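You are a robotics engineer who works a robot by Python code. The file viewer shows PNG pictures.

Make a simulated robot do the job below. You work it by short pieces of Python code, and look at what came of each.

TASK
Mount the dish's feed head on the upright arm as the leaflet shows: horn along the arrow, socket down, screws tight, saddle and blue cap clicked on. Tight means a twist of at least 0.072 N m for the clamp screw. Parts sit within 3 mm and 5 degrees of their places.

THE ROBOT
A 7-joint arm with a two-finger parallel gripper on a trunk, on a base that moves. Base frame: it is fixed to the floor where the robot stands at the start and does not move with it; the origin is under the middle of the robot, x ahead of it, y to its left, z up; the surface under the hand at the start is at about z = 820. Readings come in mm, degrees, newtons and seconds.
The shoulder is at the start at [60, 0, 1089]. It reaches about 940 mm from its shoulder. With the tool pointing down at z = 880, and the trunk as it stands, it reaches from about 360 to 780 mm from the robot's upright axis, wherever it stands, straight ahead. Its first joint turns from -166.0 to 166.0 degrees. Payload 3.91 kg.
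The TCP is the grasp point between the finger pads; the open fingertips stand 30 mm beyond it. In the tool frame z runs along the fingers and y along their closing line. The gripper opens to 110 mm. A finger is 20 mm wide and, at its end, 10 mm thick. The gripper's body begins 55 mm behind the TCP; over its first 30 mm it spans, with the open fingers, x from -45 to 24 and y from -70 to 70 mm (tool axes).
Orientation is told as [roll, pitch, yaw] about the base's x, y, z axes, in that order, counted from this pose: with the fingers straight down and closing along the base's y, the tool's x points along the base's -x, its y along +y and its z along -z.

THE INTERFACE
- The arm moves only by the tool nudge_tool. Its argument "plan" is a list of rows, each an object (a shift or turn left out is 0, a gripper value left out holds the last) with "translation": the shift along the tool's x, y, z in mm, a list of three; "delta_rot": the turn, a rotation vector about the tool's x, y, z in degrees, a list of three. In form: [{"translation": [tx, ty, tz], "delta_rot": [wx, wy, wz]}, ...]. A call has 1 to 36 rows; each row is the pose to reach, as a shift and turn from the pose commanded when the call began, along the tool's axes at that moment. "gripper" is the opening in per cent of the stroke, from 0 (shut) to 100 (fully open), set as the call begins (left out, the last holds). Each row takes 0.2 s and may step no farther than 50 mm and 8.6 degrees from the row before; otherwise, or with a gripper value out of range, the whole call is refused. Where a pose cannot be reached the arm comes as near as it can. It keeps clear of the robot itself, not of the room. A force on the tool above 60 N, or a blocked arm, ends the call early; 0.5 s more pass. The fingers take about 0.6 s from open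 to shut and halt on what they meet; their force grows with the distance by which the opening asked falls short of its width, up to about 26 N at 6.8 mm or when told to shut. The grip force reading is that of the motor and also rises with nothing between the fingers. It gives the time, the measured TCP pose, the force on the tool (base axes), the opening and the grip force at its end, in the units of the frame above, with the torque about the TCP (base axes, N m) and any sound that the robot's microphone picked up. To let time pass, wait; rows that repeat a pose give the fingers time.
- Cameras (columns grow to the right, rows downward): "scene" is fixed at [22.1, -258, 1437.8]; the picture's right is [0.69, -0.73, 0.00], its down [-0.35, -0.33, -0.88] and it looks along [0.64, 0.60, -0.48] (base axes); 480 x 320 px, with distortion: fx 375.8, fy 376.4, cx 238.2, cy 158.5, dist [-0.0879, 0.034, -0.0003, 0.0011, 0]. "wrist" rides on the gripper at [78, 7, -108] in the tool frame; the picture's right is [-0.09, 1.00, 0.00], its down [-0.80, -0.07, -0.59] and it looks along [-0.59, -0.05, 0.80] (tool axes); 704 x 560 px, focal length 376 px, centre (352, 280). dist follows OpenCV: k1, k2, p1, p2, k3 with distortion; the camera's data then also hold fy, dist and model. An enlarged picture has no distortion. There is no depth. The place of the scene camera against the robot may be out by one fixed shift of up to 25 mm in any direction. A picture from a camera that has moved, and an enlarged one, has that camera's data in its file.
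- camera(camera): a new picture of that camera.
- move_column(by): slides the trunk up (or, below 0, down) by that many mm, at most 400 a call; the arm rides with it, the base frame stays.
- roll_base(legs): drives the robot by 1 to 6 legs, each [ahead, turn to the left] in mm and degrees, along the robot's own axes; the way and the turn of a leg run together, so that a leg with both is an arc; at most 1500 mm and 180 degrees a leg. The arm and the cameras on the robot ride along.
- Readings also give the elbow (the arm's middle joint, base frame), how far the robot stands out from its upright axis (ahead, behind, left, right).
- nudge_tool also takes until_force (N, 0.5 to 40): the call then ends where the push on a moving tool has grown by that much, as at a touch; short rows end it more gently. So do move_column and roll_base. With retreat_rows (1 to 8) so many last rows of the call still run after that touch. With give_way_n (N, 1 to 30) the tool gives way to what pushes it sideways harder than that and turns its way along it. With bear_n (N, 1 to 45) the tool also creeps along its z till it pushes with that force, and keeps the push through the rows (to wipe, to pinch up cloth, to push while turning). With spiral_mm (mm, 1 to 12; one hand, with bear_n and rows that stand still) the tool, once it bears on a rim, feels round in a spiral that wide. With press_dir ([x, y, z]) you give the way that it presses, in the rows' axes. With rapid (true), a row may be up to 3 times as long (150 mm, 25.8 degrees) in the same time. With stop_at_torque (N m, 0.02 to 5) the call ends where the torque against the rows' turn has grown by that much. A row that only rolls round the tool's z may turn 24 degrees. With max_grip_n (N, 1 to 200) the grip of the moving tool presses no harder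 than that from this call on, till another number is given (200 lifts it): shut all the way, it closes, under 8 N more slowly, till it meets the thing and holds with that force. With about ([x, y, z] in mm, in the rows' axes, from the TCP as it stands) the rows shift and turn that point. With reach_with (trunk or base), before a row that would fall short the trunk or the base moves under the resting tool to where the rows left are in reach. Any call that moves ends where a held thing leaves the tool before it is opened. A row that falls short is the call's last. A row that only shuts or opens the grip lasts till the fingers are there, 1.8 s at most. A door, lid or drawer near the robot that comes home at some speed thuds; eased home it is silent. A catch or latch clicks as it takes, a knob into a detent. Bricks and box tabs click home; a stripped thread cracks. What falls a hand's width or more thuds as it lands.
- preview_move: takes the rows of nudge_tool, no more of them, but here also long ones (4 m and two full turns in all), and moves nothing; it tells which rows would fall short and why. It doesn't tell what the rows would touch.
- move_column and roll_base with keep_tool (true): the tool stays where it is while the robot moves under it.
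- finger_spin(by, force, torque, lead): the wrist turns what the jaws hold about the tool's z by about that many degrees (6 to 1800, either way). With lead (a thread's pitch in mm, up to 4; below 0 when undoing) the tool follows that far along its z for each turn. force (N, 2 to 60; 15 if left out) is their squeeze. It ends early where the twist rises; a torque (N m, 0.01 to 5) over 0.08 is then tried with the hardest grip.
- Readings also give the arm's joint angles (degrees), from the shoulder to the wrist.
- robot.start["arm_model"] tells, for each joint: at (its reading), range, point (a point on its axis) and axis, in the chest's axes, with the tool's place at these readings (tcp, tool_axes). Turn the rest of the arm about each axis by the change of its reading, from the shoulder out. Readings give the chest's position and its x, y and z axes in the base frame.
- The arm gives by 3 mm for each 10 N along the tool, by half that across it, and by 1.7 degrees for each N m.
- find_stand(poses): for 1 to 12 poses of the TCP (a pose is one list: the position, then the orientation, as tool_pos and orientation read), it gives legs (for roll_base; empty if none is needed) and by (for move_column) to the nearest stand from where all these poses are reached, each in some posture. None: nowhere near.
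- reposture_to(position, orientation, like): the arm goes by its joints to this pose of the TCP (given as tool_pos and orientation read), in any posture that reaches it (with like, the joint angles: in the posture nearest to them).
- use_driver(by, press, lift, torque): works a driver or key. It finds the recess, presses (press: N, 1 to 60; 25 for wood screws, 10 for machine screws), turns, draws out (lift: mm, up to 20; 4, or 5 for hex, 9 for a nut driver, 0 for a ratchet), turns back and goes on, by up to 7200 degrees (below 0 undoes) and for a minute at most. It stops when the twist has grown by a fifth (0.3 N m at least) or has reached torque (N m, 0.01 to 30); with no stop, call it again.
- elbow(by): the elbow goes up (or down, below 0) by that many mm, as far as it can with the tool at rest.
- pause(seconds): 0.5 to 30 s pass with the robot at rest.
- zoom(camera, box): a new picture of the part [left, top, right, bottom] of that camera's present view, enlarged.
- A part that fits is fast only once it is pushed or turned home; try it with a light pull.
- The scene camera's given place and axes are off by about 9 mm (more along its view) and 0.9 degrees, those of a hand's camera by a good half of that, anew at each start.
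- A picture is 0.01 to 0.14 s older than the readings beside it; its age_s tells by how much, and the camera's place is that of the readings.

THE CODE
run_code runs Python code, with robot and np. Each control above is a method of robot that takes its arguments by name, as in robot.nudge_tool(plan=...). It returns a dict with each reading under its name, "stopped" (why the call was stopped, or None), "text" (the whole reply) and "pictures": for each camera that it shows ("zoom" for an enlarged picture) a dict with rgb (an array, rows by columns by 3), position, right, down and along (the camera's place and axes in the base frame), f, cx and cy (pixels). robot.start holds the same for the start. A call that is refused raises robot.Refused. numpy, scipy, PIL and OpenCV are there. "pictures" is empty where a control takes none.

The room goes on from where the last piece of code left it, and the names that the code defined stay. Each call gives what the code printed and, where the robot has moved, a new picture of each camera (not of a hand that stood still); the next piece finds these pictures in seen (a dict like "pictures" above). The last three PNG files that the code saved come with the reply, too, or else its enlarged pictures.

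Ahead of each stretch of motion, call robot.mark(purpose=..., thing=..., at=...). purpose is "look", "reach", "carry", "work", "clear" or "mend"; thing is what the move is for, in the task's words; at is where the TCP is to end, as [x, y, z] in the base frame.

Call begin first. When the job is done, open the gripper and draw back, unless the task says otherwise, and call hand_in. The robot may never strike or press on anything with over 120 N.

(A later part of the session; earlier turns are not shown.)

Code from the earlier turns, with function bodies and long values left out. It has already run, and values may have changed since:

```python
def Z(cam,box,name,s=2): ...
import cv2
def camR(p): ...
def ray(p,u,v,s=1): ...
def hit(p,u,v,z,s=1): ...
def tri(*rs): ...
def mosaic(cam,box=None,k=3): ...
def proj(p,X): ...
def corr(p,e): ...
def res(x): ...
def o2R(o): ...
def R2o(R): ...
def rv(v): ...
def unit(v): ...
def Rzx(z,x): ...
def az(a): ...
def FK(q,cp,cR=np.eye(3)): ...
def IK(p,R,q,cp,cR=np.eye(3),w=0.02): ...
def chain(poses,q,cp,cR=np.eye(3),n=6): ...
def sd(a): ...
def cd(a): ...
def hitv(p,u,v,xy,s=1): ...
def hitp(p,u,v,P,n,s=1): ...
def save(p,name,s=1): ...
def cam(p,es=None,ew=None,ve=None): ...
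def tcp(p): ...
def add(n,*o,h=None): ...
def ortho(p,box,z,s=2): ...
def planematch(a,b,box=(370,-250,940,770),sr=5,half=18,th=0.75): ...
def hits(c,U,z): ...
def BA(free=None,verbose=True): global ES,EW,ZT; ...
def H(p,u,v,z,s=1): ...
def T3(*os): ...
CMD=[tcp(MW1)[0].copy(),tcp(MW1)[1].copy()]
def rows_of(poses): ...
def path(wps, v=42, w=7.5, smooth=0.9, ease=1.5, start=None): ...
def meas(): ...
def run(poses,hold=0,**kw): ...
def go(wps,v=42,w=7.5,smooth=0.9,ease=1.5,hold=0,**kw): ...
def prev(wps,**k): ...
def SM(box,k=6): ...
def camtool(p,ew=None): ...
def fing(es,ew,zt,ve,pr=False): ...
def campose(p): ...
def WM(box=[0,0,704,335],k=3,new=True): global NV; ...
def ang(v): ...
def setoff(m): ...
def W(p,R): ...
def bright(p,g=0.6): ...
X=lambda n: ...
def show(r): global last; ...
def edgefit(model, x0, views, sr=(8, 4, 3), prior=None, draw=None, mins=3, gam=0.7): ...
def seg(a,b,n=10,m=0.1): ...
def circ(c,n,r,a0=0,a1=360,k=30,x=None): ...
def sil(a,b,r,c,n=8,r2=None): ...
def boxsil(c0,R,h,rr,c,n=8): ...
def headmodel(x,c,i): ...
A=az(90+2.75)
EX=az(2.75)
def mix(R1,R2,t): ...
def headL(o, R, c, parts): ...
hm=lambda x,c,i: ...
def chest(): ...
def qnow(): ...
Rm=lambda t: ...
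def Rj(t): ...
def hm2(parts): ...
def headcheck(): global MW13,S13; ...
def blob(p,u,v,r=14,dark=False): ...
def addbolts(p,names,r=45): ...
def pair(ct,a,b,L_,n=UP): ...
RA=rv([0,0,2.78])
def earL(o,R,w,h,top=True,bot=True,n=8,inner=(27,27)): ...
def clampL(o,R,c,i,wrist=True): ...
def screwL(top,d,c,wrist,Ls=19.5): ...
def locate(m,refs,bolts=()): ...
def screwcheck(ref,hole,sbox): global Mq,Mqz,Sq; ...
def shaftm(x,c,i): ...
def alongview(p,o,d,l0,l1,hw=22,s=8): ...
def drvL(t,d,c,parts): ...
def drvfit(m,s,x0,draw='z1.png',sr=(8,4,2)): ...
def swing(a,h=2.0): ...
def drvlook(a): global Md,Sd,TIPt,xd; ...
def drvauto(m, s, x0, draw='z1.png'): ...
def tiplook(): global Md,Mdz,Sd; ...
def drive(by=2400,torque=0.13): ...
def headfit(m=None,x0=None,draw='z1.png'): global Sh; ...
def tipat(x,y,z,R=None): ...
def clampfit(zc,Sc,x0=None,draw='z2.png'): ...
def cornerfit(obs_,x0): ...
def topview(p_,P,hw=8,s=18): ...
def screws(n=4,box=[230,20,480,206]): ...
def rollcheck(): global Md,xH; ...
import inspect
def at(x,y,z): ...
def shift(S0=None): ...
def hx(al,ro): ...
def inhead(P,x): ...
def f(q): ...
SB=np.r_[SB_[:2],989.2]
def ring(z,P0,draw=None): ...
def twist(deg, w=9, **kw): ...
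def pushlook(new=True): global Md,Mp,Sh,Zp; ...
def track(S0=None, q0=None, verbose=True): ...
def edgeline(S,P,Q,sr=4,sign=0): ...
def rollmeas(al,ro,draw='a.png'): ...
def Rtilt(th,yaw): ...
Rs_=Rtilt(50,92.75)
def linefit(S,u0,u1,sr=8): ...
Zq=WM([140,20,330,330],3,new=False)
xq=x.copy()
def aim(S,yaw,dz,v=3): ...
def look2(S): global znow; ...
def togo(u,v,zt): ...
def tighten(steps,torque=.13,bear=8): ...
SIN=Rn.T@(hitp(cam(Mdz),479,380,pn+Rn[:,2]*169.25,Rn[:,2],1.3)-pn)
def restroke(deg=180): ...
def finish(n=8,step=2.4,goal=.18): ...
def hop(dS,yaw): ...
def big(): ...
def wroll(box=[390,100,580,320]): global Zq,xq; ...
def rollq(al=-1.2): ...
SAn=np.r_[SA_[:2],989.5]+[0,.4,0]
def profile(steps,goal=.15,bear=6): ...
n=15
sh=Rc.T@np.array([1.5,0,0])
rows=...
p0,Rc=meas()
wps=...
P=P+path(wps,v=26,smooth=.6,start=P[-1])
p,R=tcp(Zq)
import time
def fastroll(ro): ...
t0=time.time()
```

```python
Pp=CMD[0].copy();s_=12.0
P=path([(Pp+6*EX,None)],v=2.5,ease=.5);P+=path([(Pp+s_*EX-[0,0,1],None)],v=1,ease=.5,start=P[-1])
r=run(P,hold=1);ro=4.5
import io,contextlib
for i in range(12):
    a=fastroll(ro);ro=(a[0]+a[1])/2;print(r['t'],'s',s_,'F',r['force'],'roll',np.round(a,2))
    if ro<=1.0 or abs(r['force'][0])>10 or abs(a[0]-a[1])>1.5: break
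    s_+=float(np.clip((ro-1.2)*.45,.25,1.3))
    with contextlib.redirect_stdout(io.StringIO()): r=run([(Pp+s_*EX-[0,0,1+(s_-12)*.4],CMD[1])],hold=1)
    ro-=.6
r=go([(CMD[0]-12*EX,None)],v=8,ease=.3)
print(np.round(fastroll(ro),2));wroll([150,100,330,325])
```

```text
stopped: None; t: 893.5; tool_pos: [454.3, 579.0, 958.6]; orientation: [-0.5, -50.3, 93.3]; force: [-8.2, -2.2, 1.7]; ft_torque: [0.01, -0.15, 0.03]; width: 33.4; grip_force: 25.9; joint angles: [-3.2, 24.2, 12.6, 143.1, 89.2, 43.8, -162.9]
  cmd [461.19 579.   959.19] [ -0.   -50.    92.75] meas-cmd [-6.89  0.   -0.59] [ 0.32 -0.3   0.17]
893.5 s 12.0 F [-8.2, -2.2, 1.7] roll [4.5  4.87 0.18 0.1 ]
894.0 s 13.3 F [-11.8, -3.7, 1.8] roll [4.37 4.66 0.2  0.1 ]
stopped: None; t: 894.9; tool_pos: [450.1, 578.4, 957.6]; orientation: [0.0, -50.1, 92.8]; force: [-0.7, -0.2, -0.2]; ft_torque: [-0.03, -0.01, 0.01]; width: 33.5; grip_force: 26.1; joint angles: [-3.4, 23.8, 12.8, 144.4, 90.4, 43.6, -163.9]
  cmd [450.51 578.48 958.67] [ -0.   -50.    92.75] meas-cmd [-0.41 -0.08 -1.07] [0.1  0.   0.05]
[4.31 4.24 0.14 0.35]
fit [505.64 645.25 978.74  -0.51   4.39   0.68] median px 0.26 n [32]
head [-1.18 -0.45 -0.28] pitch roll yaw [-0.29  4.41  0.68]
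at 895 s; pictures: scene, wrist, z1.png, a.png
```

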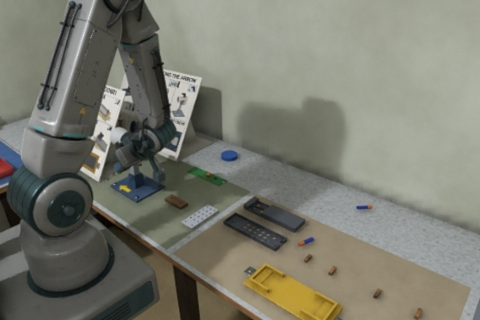

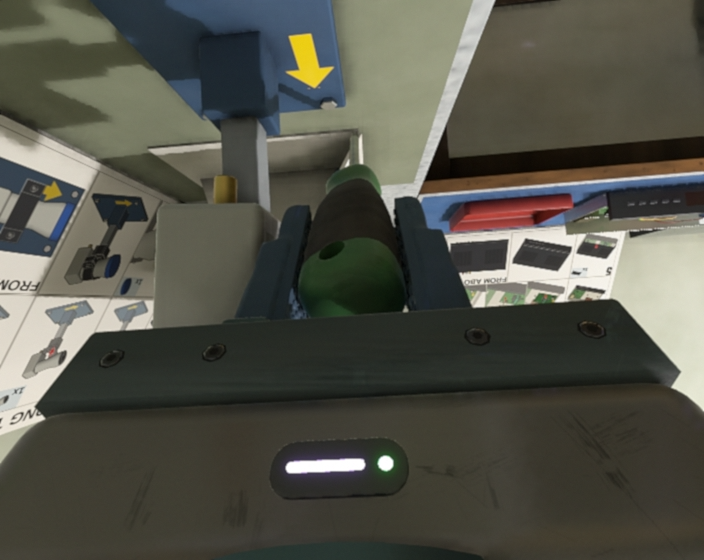

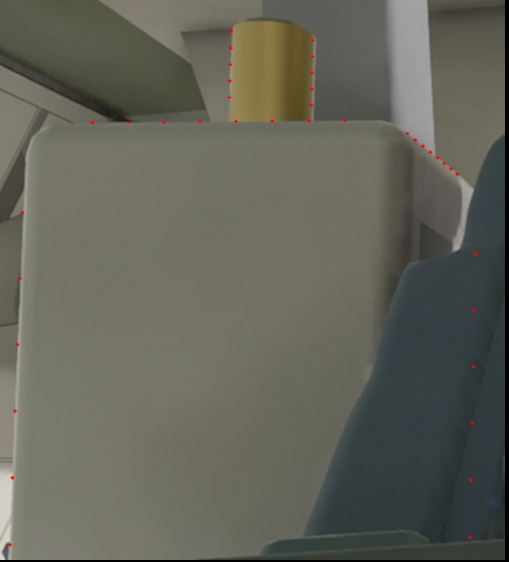

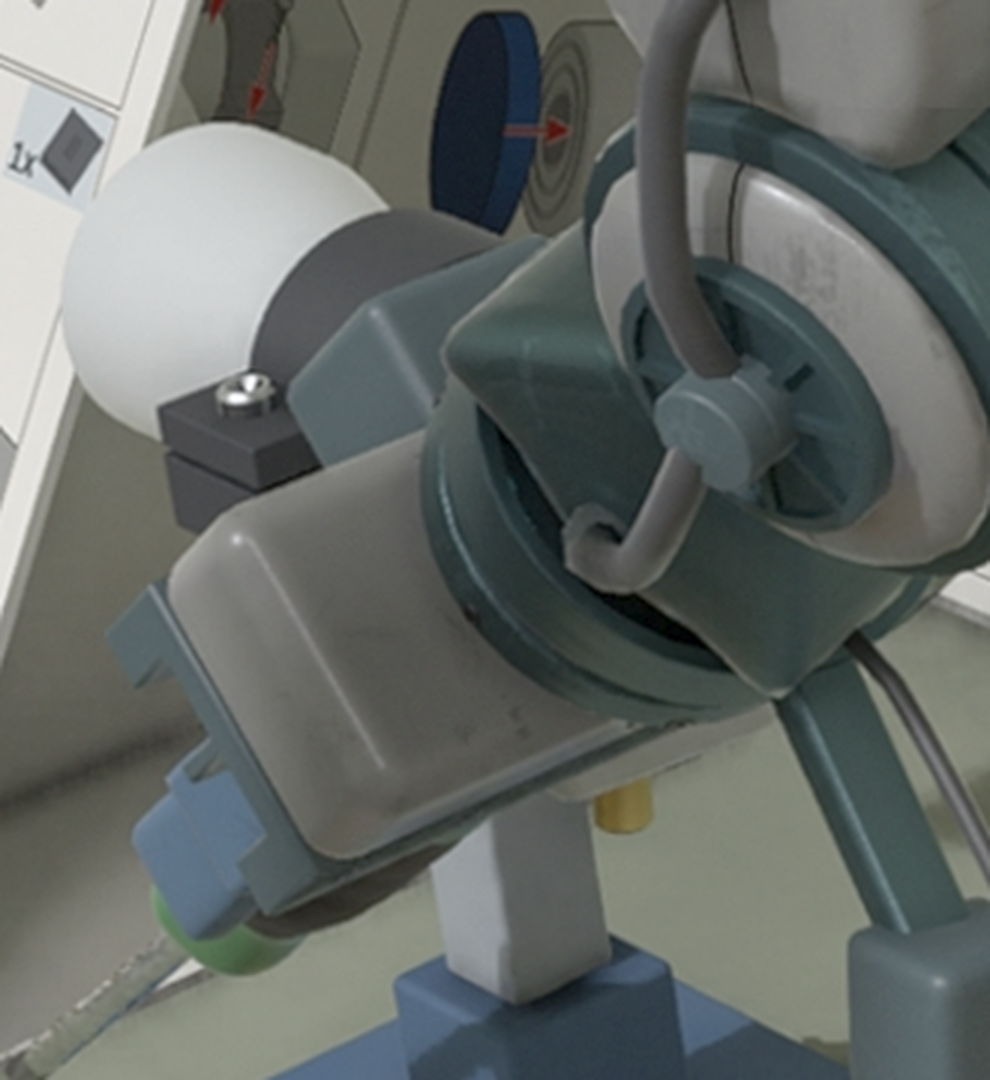

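```python
Pp=Pp-5*A;s_=12.5
P=path([(Pp+3*EX,None),(Pp+7*EX,None)],v=2.5,smooth=.3,ease=.5);P+=path([(Pp+s_*EX-[0,0,1],None)],v=1,ease=.5,start=P[-1])
r=run(P,hold=1);ro=4.
for i in range(14):
    a=fastroll(ro);ro=(a[0]+a[1])/2;print(r['t'],'s',s_,'F',r['force'],r['ft_torque'],'roll',np.round(a,2))
    if ro<=1.0 or abs(r['force'][0])>11.5 or abs(a[0]-a[1])>1.5: break
    s_+=float(np.clip((ro-1.2)*.45,.2,1.2)) if abs(r['force'][0])<8.5 else .15
    with contextlib.redirect_stdout(io.StringIO()): r=run([(Pp+s_*EX-[0,0,1+(s_-12.5)*.4],CMD[1])],hold=1)
    ro-=.5
r=go([(CMD[0]-13*EX,None)],v=9,ease=.3)
print(np.round(fastroll(ro),2));wroll([150,100,330,325])
```

```text
stopped: None; t: 897.6; tool_pos: [458.4, 574.1, 958.5]; orientation: [0.3, -50.1, 92.6]; force: [-4.9, -1.5, -2.0]; ft_torque: [-0.06, 0.14, 0.08]; width: 33.7; grip_force: 25.4; joint angles: [-2.7, 24.3, 12.1, 142.8, 87.6, 44.2, -161.9]
  cmd [461.93 574.03 959.19] [ -0.   -50.    92.75] meas-cmd [-3.53  0.07 -0.69] [0.09 0.2  0.08]
897.6 s 12.5 F [-4.9, -1.5, -2.0] [-0.06, 0.14, 0.08] roll [3.63 3.93 0.19 0.15]
898.1 s 13.663196340871991 F [-7.6, -1.3, -1.2] [-0.11, 0.22, 0.12] roll [3.2  3.49 0.16 0.15]
898.6 s 14.627932387286384 F [-6.6, 0.0, -2.1] [-0.11, 0.19, 0.17] roll [2.78 2.97 0.16 0.15]
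899.1 s 15.38309809608614 F [-7.4, -1.6, -1.4] [-0.09, 0.18, 0.08] roll [1.82 2.33 0.2  0.1 ]
899.9 s 15.776311681971094 F [-7.1, -2.5, -1.2] [-0.07, 0.11, 0.05] roll [1.45 0.68 0.18 0.14]
900.6 s 15.976311681971094 F [-6.3, -0.4, -3.0] [-0.08, 0.17, 0.06] roll [-0.43 -0.16  0.17  0.16]
stopped: None; t: 901.7; tool_pos: [451.0, 573.2, 956.3]; orientation: [-0.1, -50.1, 93.0]; force: [0.5, 0.8, -0.6]; ft_torque: [-0.08, 0.01, 0.01]; width: 33.5; grip_force: 25.9; joint angles: [-2.7, 23.9, 12.3, 144.3, 89.4, 44.0, -164.0]
  cmd [452.42 573.57 957.8 ] [ -0.   -50.    92.75] meas-cmd [-1.42 -0.37 -1.5 ] [ 0.1  -0.06  0.17]
[-0.41 -0.19  0.15  0.15]
fit [506.14 644.3  978.76  -0.18  -0.43   0.02] median px 0.22 n [31]
head [-0.72 -1.43 -0.25] pitch roll yaw [-0.2  -0.42  0.02]
at 902 s; pictures: scene, wrist, z1.png, a.png
```

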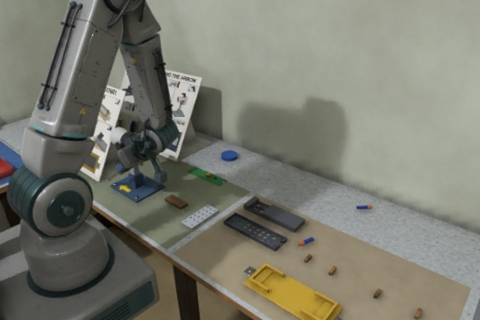

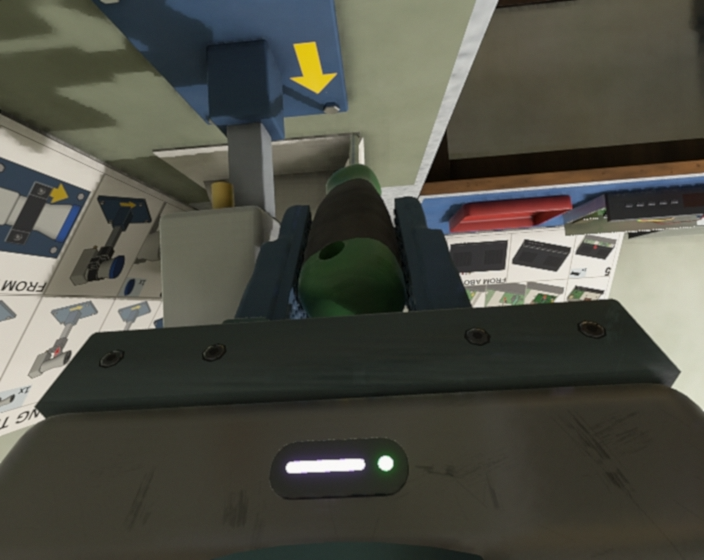

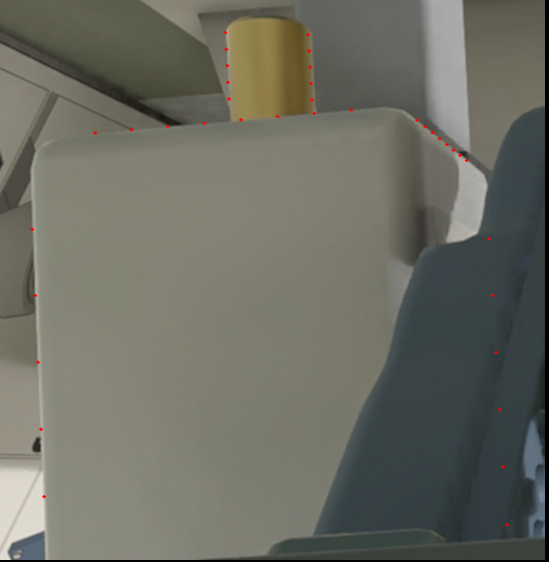

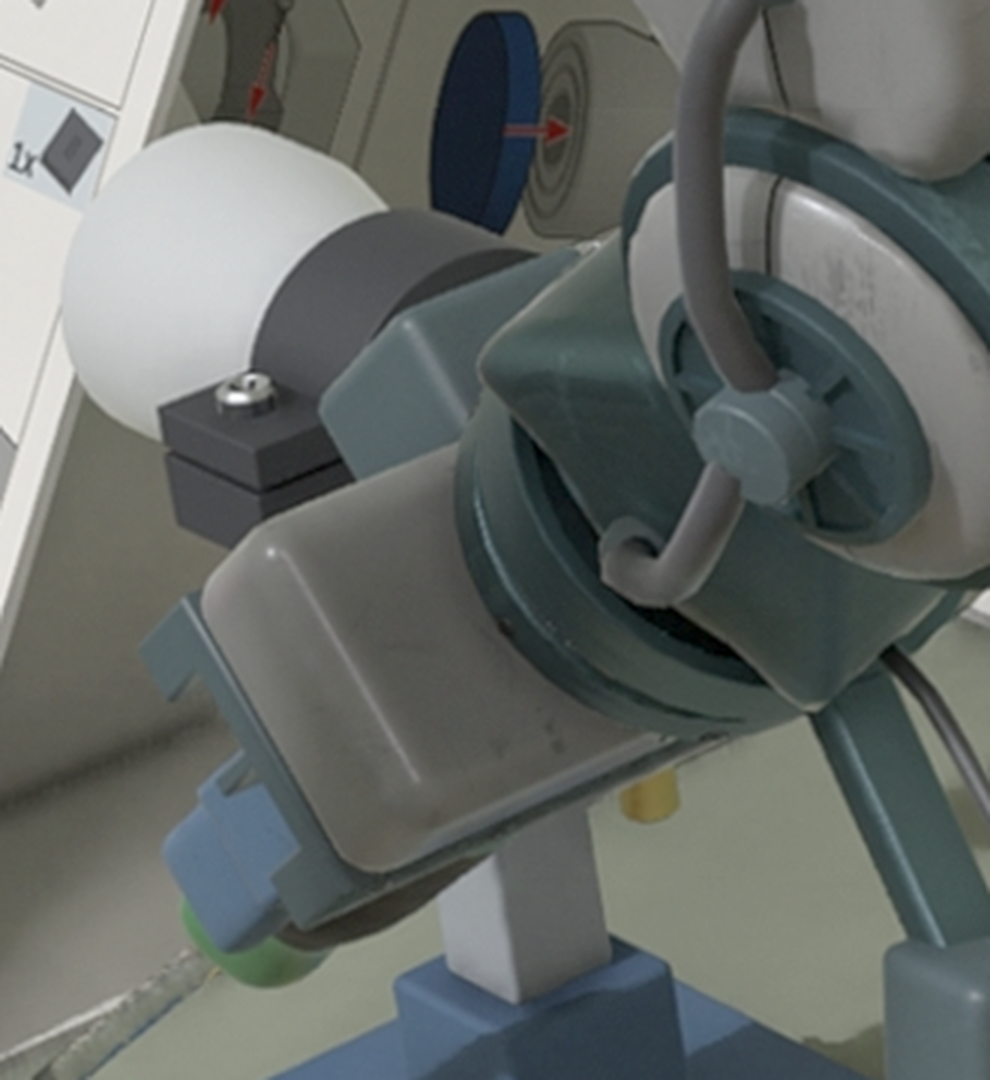

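```python
Rb=o2R([0,0,85])
hov=(np.array([471.3,643.0,1160+11.]),Rb)
wps=[W(at(-65,-68,972),Rtilt(49,92)),W(at(-69,-62,1080),Rtilt(25,88)),W(at(-56,-28,1182),Rtilt(5,85)),(hov[0]+[-2,-2,10],Rb),hov]
robot.mark(purpose='reach',thing='clamp screw',at=list(hov[0]))
r=go(wps,v=30,smooth=.6,hold=2);look2(SAn);big();rollmeas(-1.3,0,draw=None)
```

```text
stopped: None; t: 904.4; tool_pos: [471.6, 642.3, 1171.1]; orientation: [-0.2, -0.2, 85.1]; force: [0.9, 0.4, -1.2]; mean force: [0.17, -0.54, -1.05]; ft_torque: [0.0, 0.0, -0.01]; width: 33.5; grip_force: 25.4; joint angles: [-20.7, 7.2, 26.5, 103.8, -3.5, 69.5, -37.2]
  cmd [ 471.3  643.  1171. ] [ 0.  0. 85.] meas-cmd [ 0.3 -0.7  0.1] [ 0.18 -0.22  0.1 ]
tcp [ 475.52  641.92 1171.6 ] [ 0.1  -0.33 85.05] tip [474.74 645.03 998.92]
to go [ -0.68   0.68 -12.86]
label rear edge roll -0.43 res 0.05
box left roll -0.42 res 0.05
box right roll -0.23 res 0.05
post left roll -0.22 res 0.00
post right roll -0.40 res 0.05
post mid roll 0.17 res 0.10
at 904 s; pictures: scene, wrist, z1.png, s.png, z2.png
```

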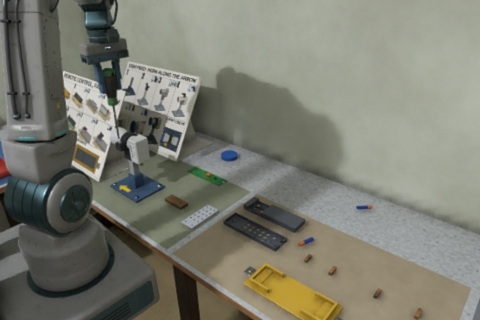

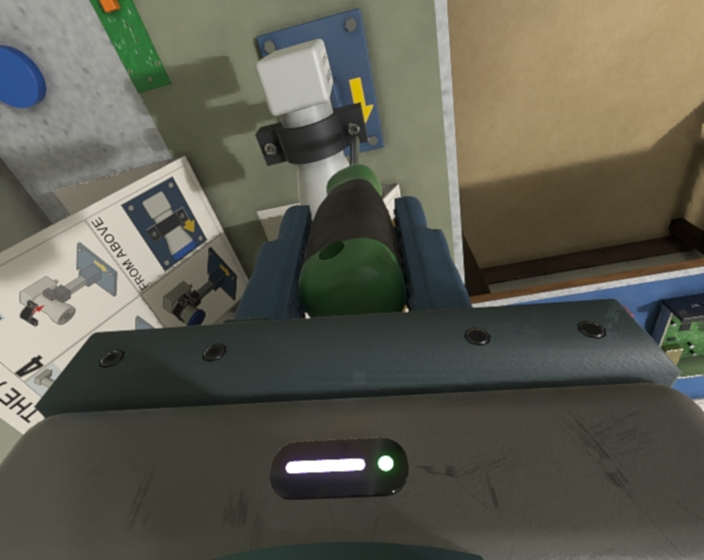

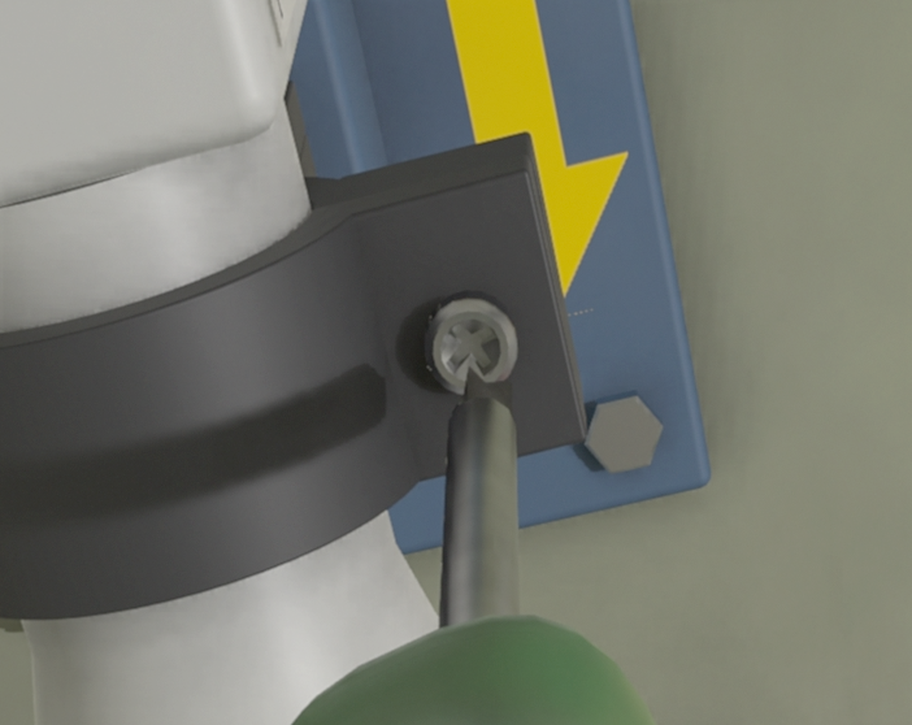

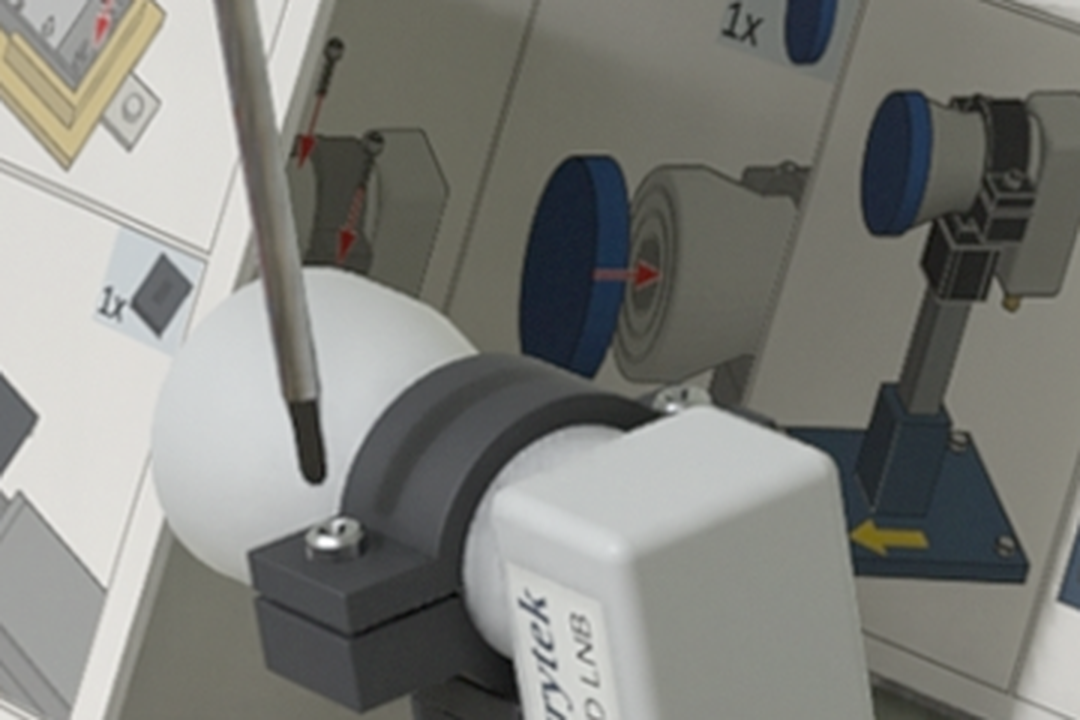

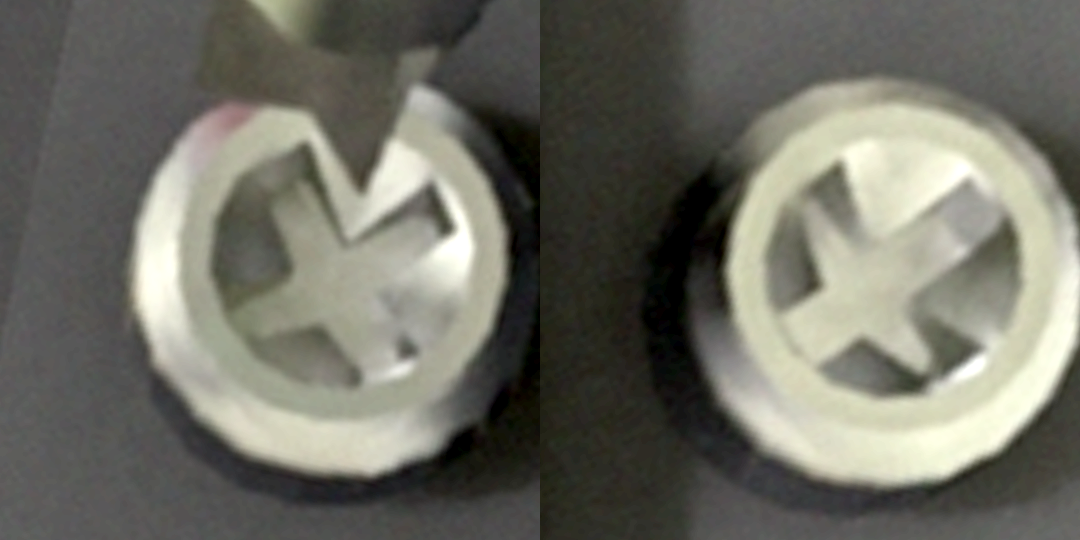

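```python
pn,Rn=tcp(Mdz);SIN=Rn.T@(hitp(cam(Mdz),483,394,pn+Rn[:,2]*169.25,Rn[:,2],1.3)-pn);print(SIN)
d=togo(474,348,180.6)
dR=rv([0,0,10]);p1=CMD[0]+[d[0],d[1],0]+CMD[1]@SIN-dR@CMD[1]@SIN
r=go([(p1+[0,0,-6.5],dR@CMD[1])],v=2.5,w=4,hold=1);look2(SAn);big()
```

```text
[ -2.37   0.88 169.25]
to go [  0.6   -1.24 -11.36]
stopped: None; t: 906.0; tool_pos: [470.4, 641.4, 1164.7]; orientation: [-0.3, -0.2, 94.7]; force: [-0.4, -0.3, -1.4]; ft_torque: [-0.03, 0.0, -0.01]; width: 33.5; grip_force: 26.5; joint angles: [-20.1, 7.4, 27.2, 104.9, -3.7, 68.3, -46.7]
  cmd [ 472.31  641.91 1164.5 ] [ 0.  0. 95.] meas-cmd [-1.91 -0.51  0.2 ] [ 0.22 -0.28 -0.3 ]
tcp [ 472.47  642.91 1163.75] [-0.16 -0.11 94.71] tip [472.02 645.23 991.05]
to go [ 2.27 -0.82 -5.01]
at 911 s; pictures: scene, wrist, z1.png, s.png, z2.png
```

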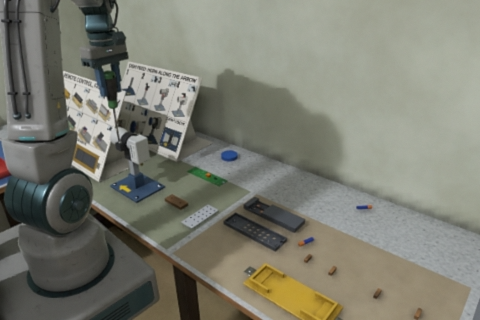

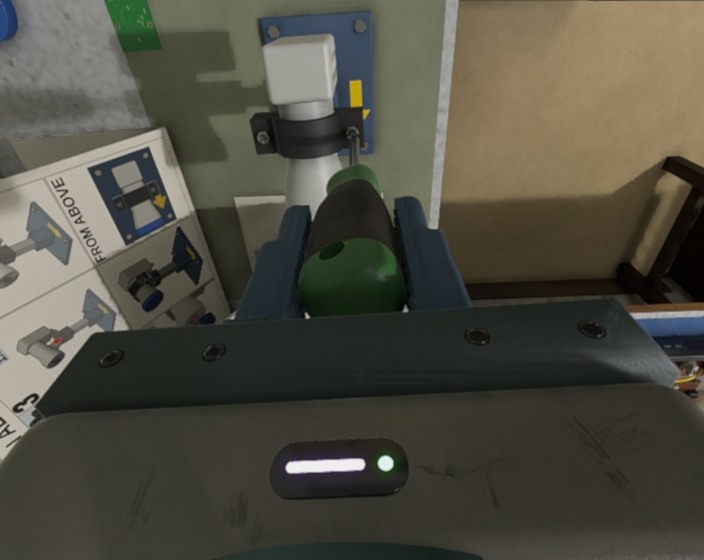

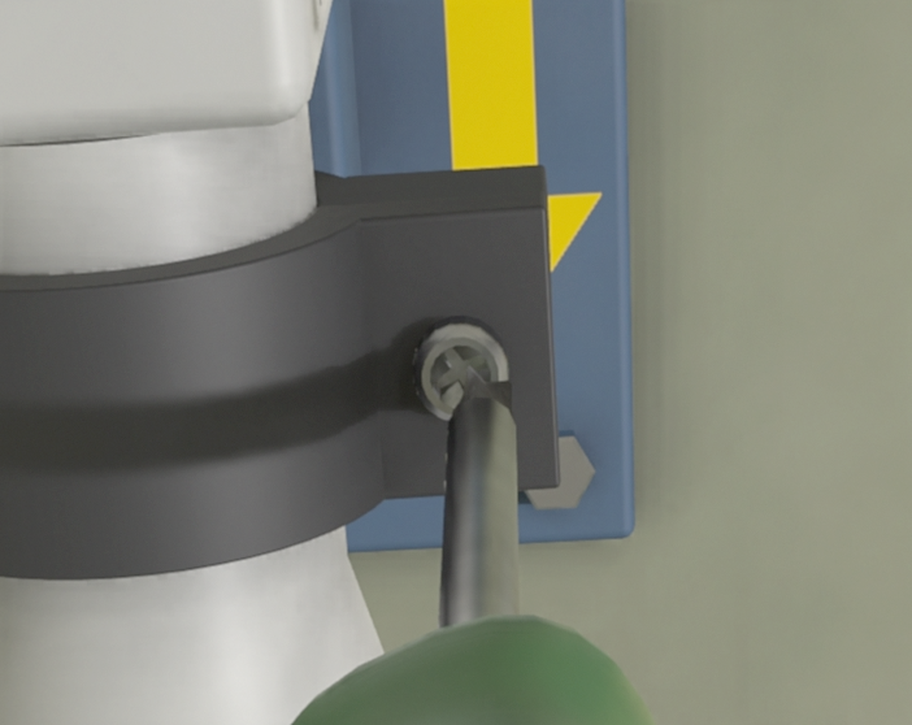

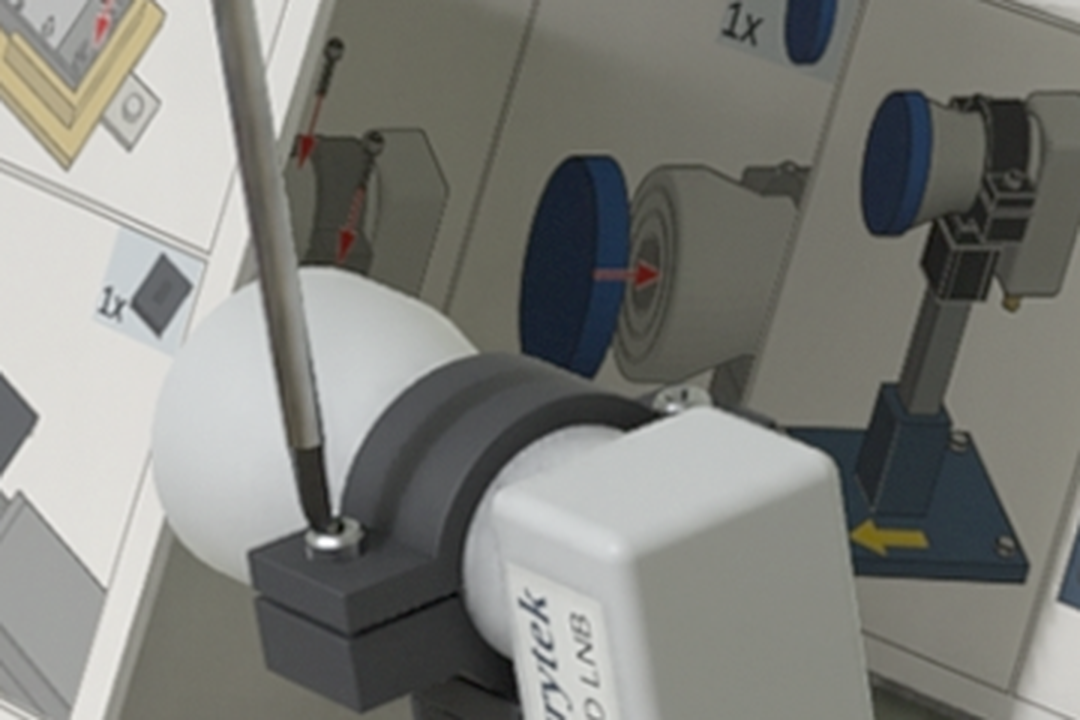

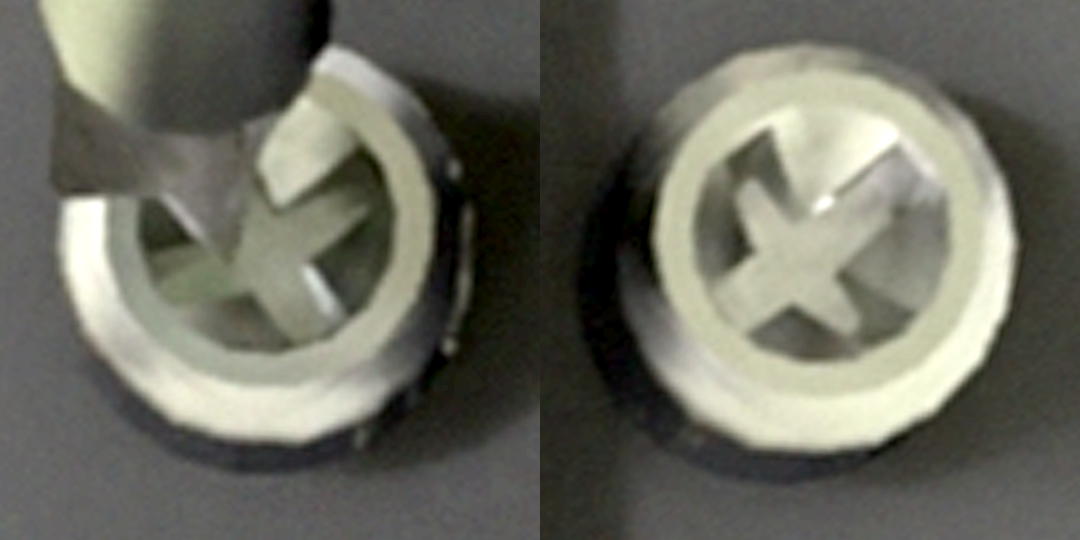

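```python
d=togo(462,374,173.8)
p1=CMD[0]+[d[0]+.4,d[1],0]
P=path([(p1+[0,0,.5],None)],v=1.2,ease=.5);P+=[P[-1]]+path([(p1+[0,0,-11],None)],v=1.0,ease=.5,start=P[-1])
robot.mark(purpose='work',thing='clamp screw',at=list(p1+[0,0,-5]))
r=run(P,until_force=3.5)
Mdz=WM([293,85,410,178],6);save(bright(Mdz,.7),'z1.png',1.3)
```

```text
to go [ 1.98 -0.59 -4.55]
stopped: stopped in row 11: the force on the tool changed by as much as was asked; the commanded pose now lies on the row's line, as far along as the tool got; t: 913.8; tool_pos: [473.3, 641.5, 1160.1]; orientation: [-0.3, -0.2, 94.7]; force: [-0.2, 1.0, 0.3]; ft_torque: [0.05, 0.03, 0.01]; width: 33.5; grip_force: 25.6; joint angles: [-19.9, 7.7, 27.1, 105.1, -3.7, 67.8, -47.0]
  cmd [ 473.3  641.5 1160.1] [-0.3 -0.2 94.7] meas-cmd [0. 0. 0.] [0. 0. 0.]
at 914 s; pictures: scene, wrist, z1.png
```

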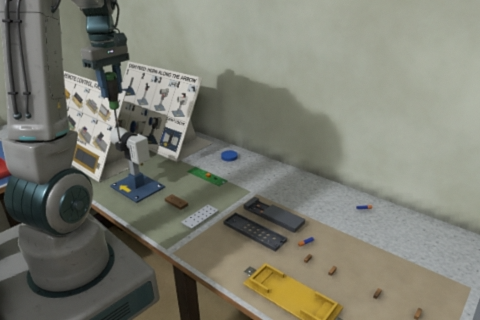

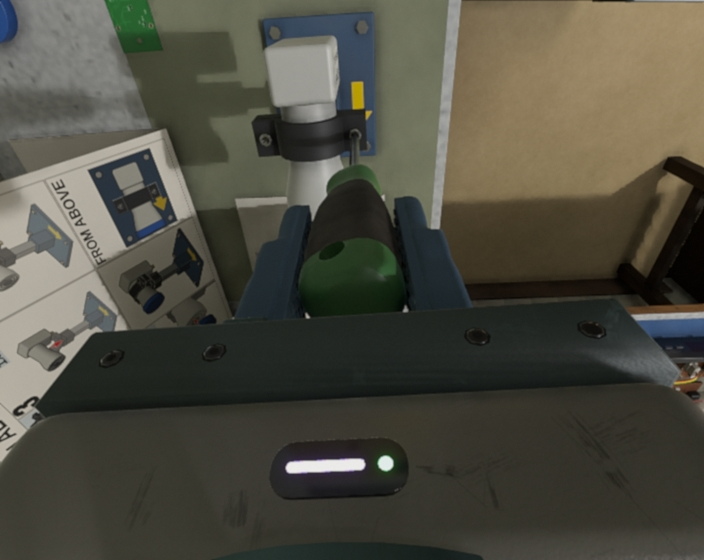

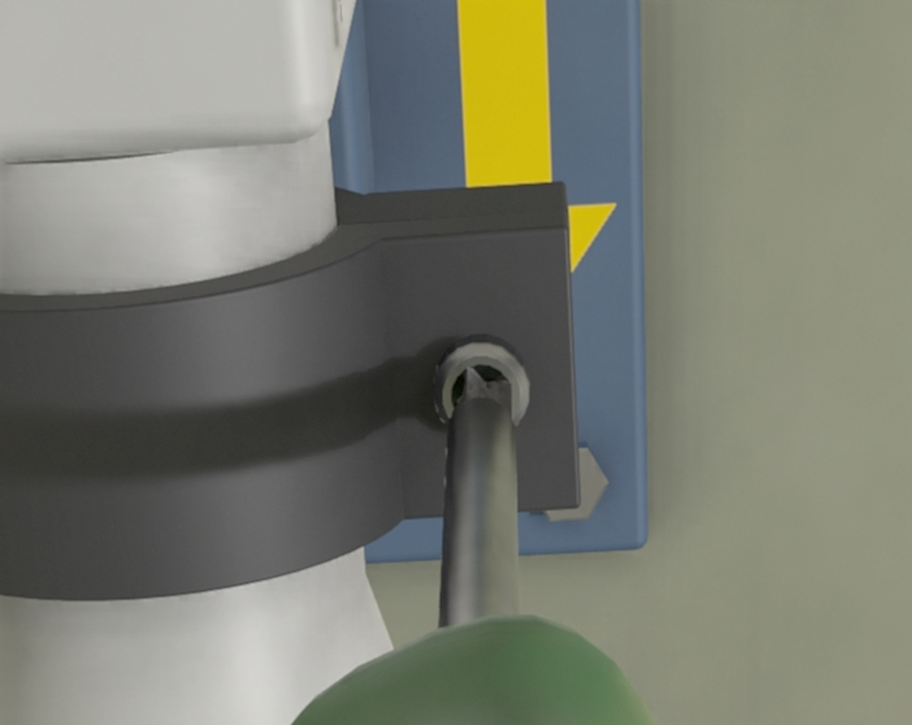

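```python
def liftout(h=9):
    p0,Rc=meas();CMD[0],CMD[1]=p0-[0,0,.28*max(0,last['force'][2])],Rc
    return go([(p0+[0,0,h],rv([0,0,2.5])@Rc)],v=5,w=2,ease=.5,hold=1)
r=tighten([2,5,10]+[14]*6+[11]+[8]*12+[4],torque=.16,bear=6);RT=r
r=liftout(12);look2(SAn);big();rollmeas(-1.3,-.5,draw=None)
```

```text
stopped: None; t: 921.5; tool_pos: [472.2, 647.1, 1159.8]; orientation: [0.1, 0.1, -116.9]; force: [1.0, -0.6, 5.6]; ft_torque: [0.05, -0.07, 0.05]; width: 33.5; grip_force: 25.8; joint angles: [-35.3, 7.6, 10.7, 104.5, -1.5, 67.9, 163.1]
stopped: None; t: 922.9; tool_pos: [472.9, 646.9, 1171.1]; orientation: [-0.1, 0.0, -114.8]; force: [-0.5, 0.1, -1.2]; ft_torque: [0.02, 0.03, 0.0]; width: 33.5; grip_force: 26.0; joint angles: [-35.1, 7.3, 10.9, 103.1, -1.4, 69.7, 160.8]
  cmd [ 472.2  647.1 1171.8] [   0.1    0.1 -114.4] meas-cmd [ 0.7 -0.2 -0.7] [-0.01  0.22 -0.4 ]
tcp [ 474.04  646.11 1169.17] [   0.11    0.08 -114.79] tip [474.25 644.05 996.47]
to go [ -0.12   0.96 -10.42]
label rear edge roll -1.28 res 0.05
box left roll -1.18 res 0.05
box right roll -1.09 res 0.05
post left roll -0.21 res 0.05
post right roll -0.32 res 0.05
post mid roll 0.12 res 0.10
at 925 s; pictures: scene, wrist, z1.png, s.png, z2.png
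```

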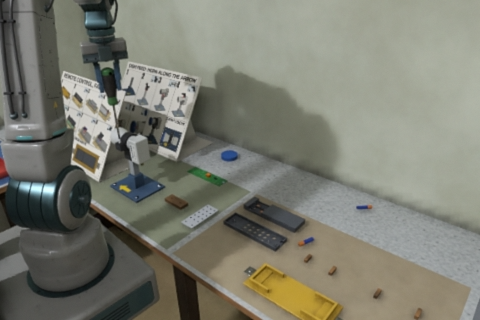

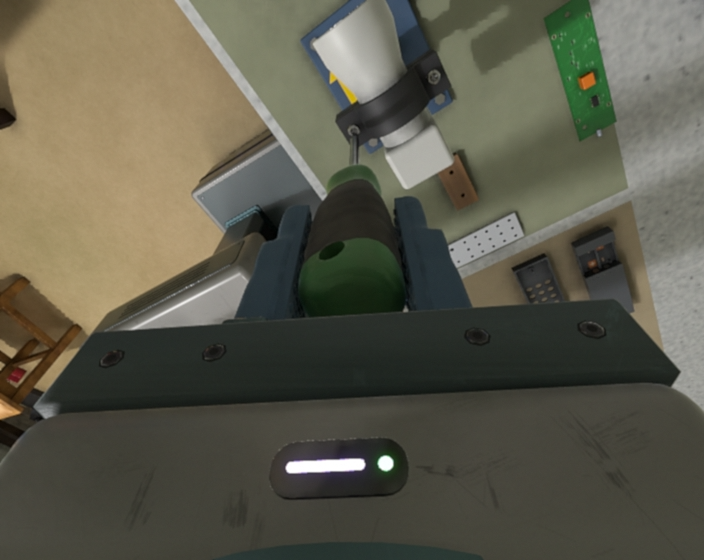

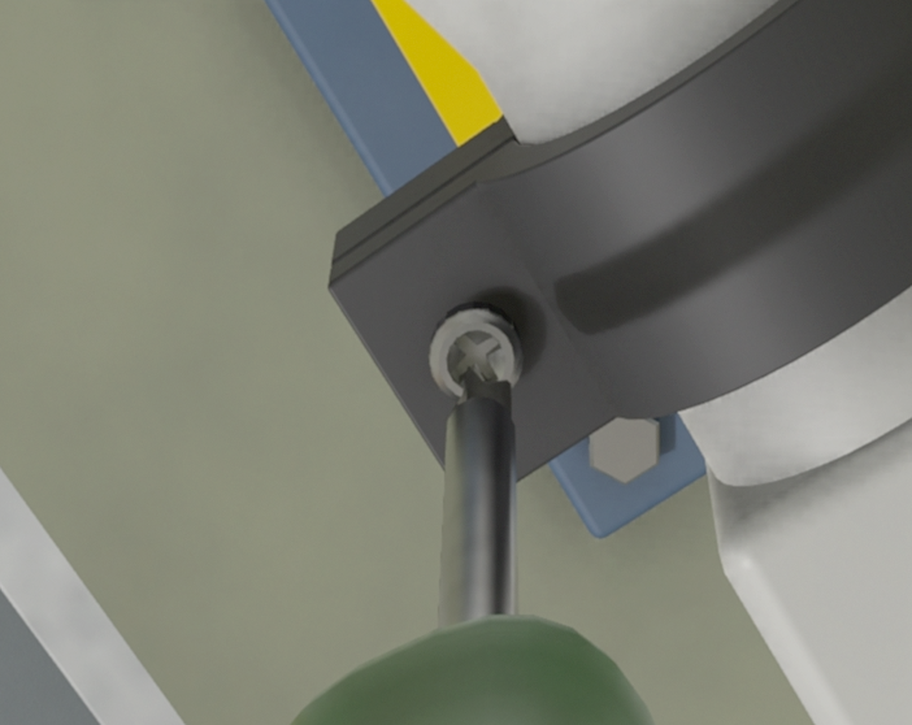

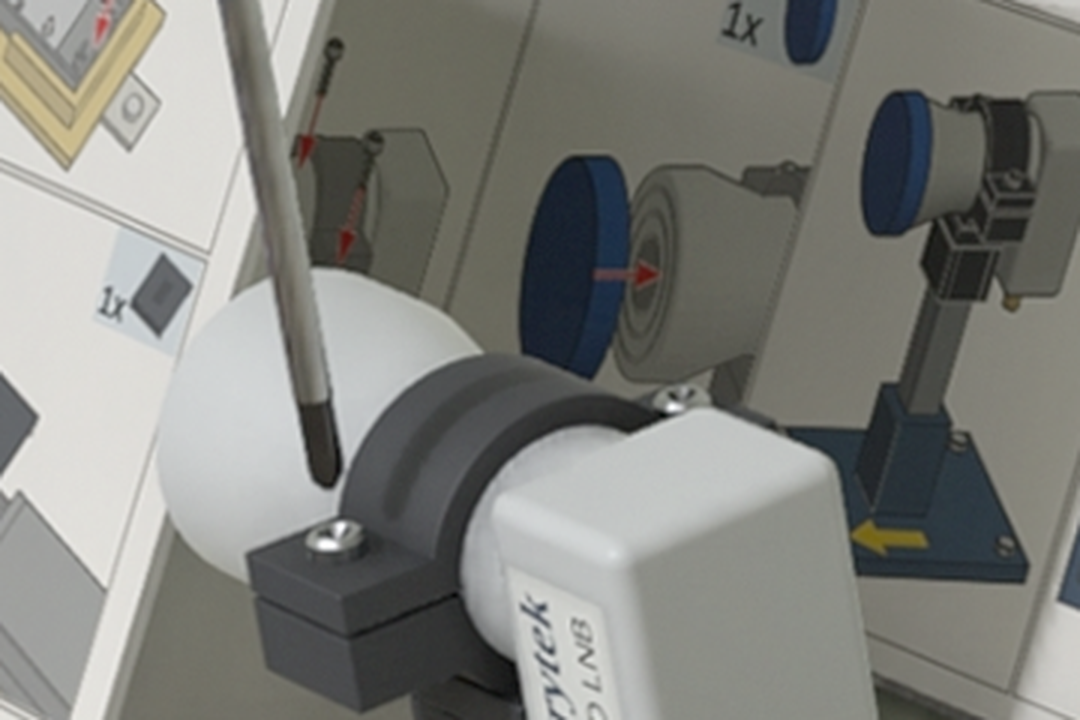

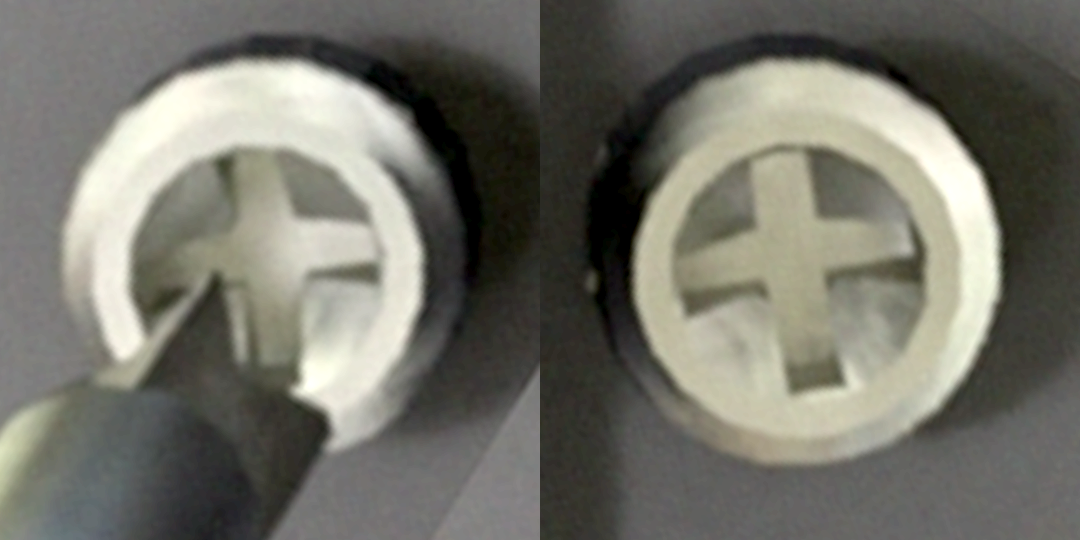

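```python
pn,Rn=tcp(Mdz);SIN=Rn.T@(hitp(cam(Mdz),480,392,pn+Rn[:,2]*169.25,Rn[:,2],1.3)-pn);print(SIN)
p0,Rc=CMD[0].copy(),CMD[1].copy();Y=lambda y:o2R([0,0,y])
p1=np.array([538.2,647.6,1159.3])+[0,0,-169.25]-Y(77)@SIN;print(p1)
wps=[(p0+[3,0,18],Y(-75)),((p0+p1)/2+[0,0,24],Y(-15)),(p1+[-3,0,28],Y(45)),(p1+[0,0,8],Y(77))]
robot.mark(purpose='reach',thing='clamp screw',at=list(wps[-1][0]))
r=go(wps,v=16,w=8.2,smooth=.8,hold=2);look2(SB+[0,.4,.3]);big()
```

```text
[ -2.17   0.62 169.25]
[ 538.32  645.35 1159.3 ]
stopped: None; t: 930.8; tool_pos: [537.1, 644.6, 1165.7]; orientation: [0.2, 0.0, 76.6]; force: [0.0, 0.5, -0.5]; mean force: [0.06, 0.05, -1.29]; ft_torque: [0.0, -0.02, -0.01]; width: 33.5; grip_force: 25.4; joint angles: [-17.0, 15.7, 27.5, 94.6, -7.5, 71.7, -30.9]
  cmd [ 538.32  645.35 1167.3 ] [ 0.  0. 77.] meas-cmd [-1.22 -0.75 -1.6 ] [ 0.05  0.19 -0.4 ]
tcp [ 539.95  645.31 1166.04] [ 0.21  0.15 76.46] tip [538.99 647.16 993.34]
to go [ 0.73  0.84 -7.29]
at 931 s; pictures: scene, wrist, z1.png, s.png, z2.png
```

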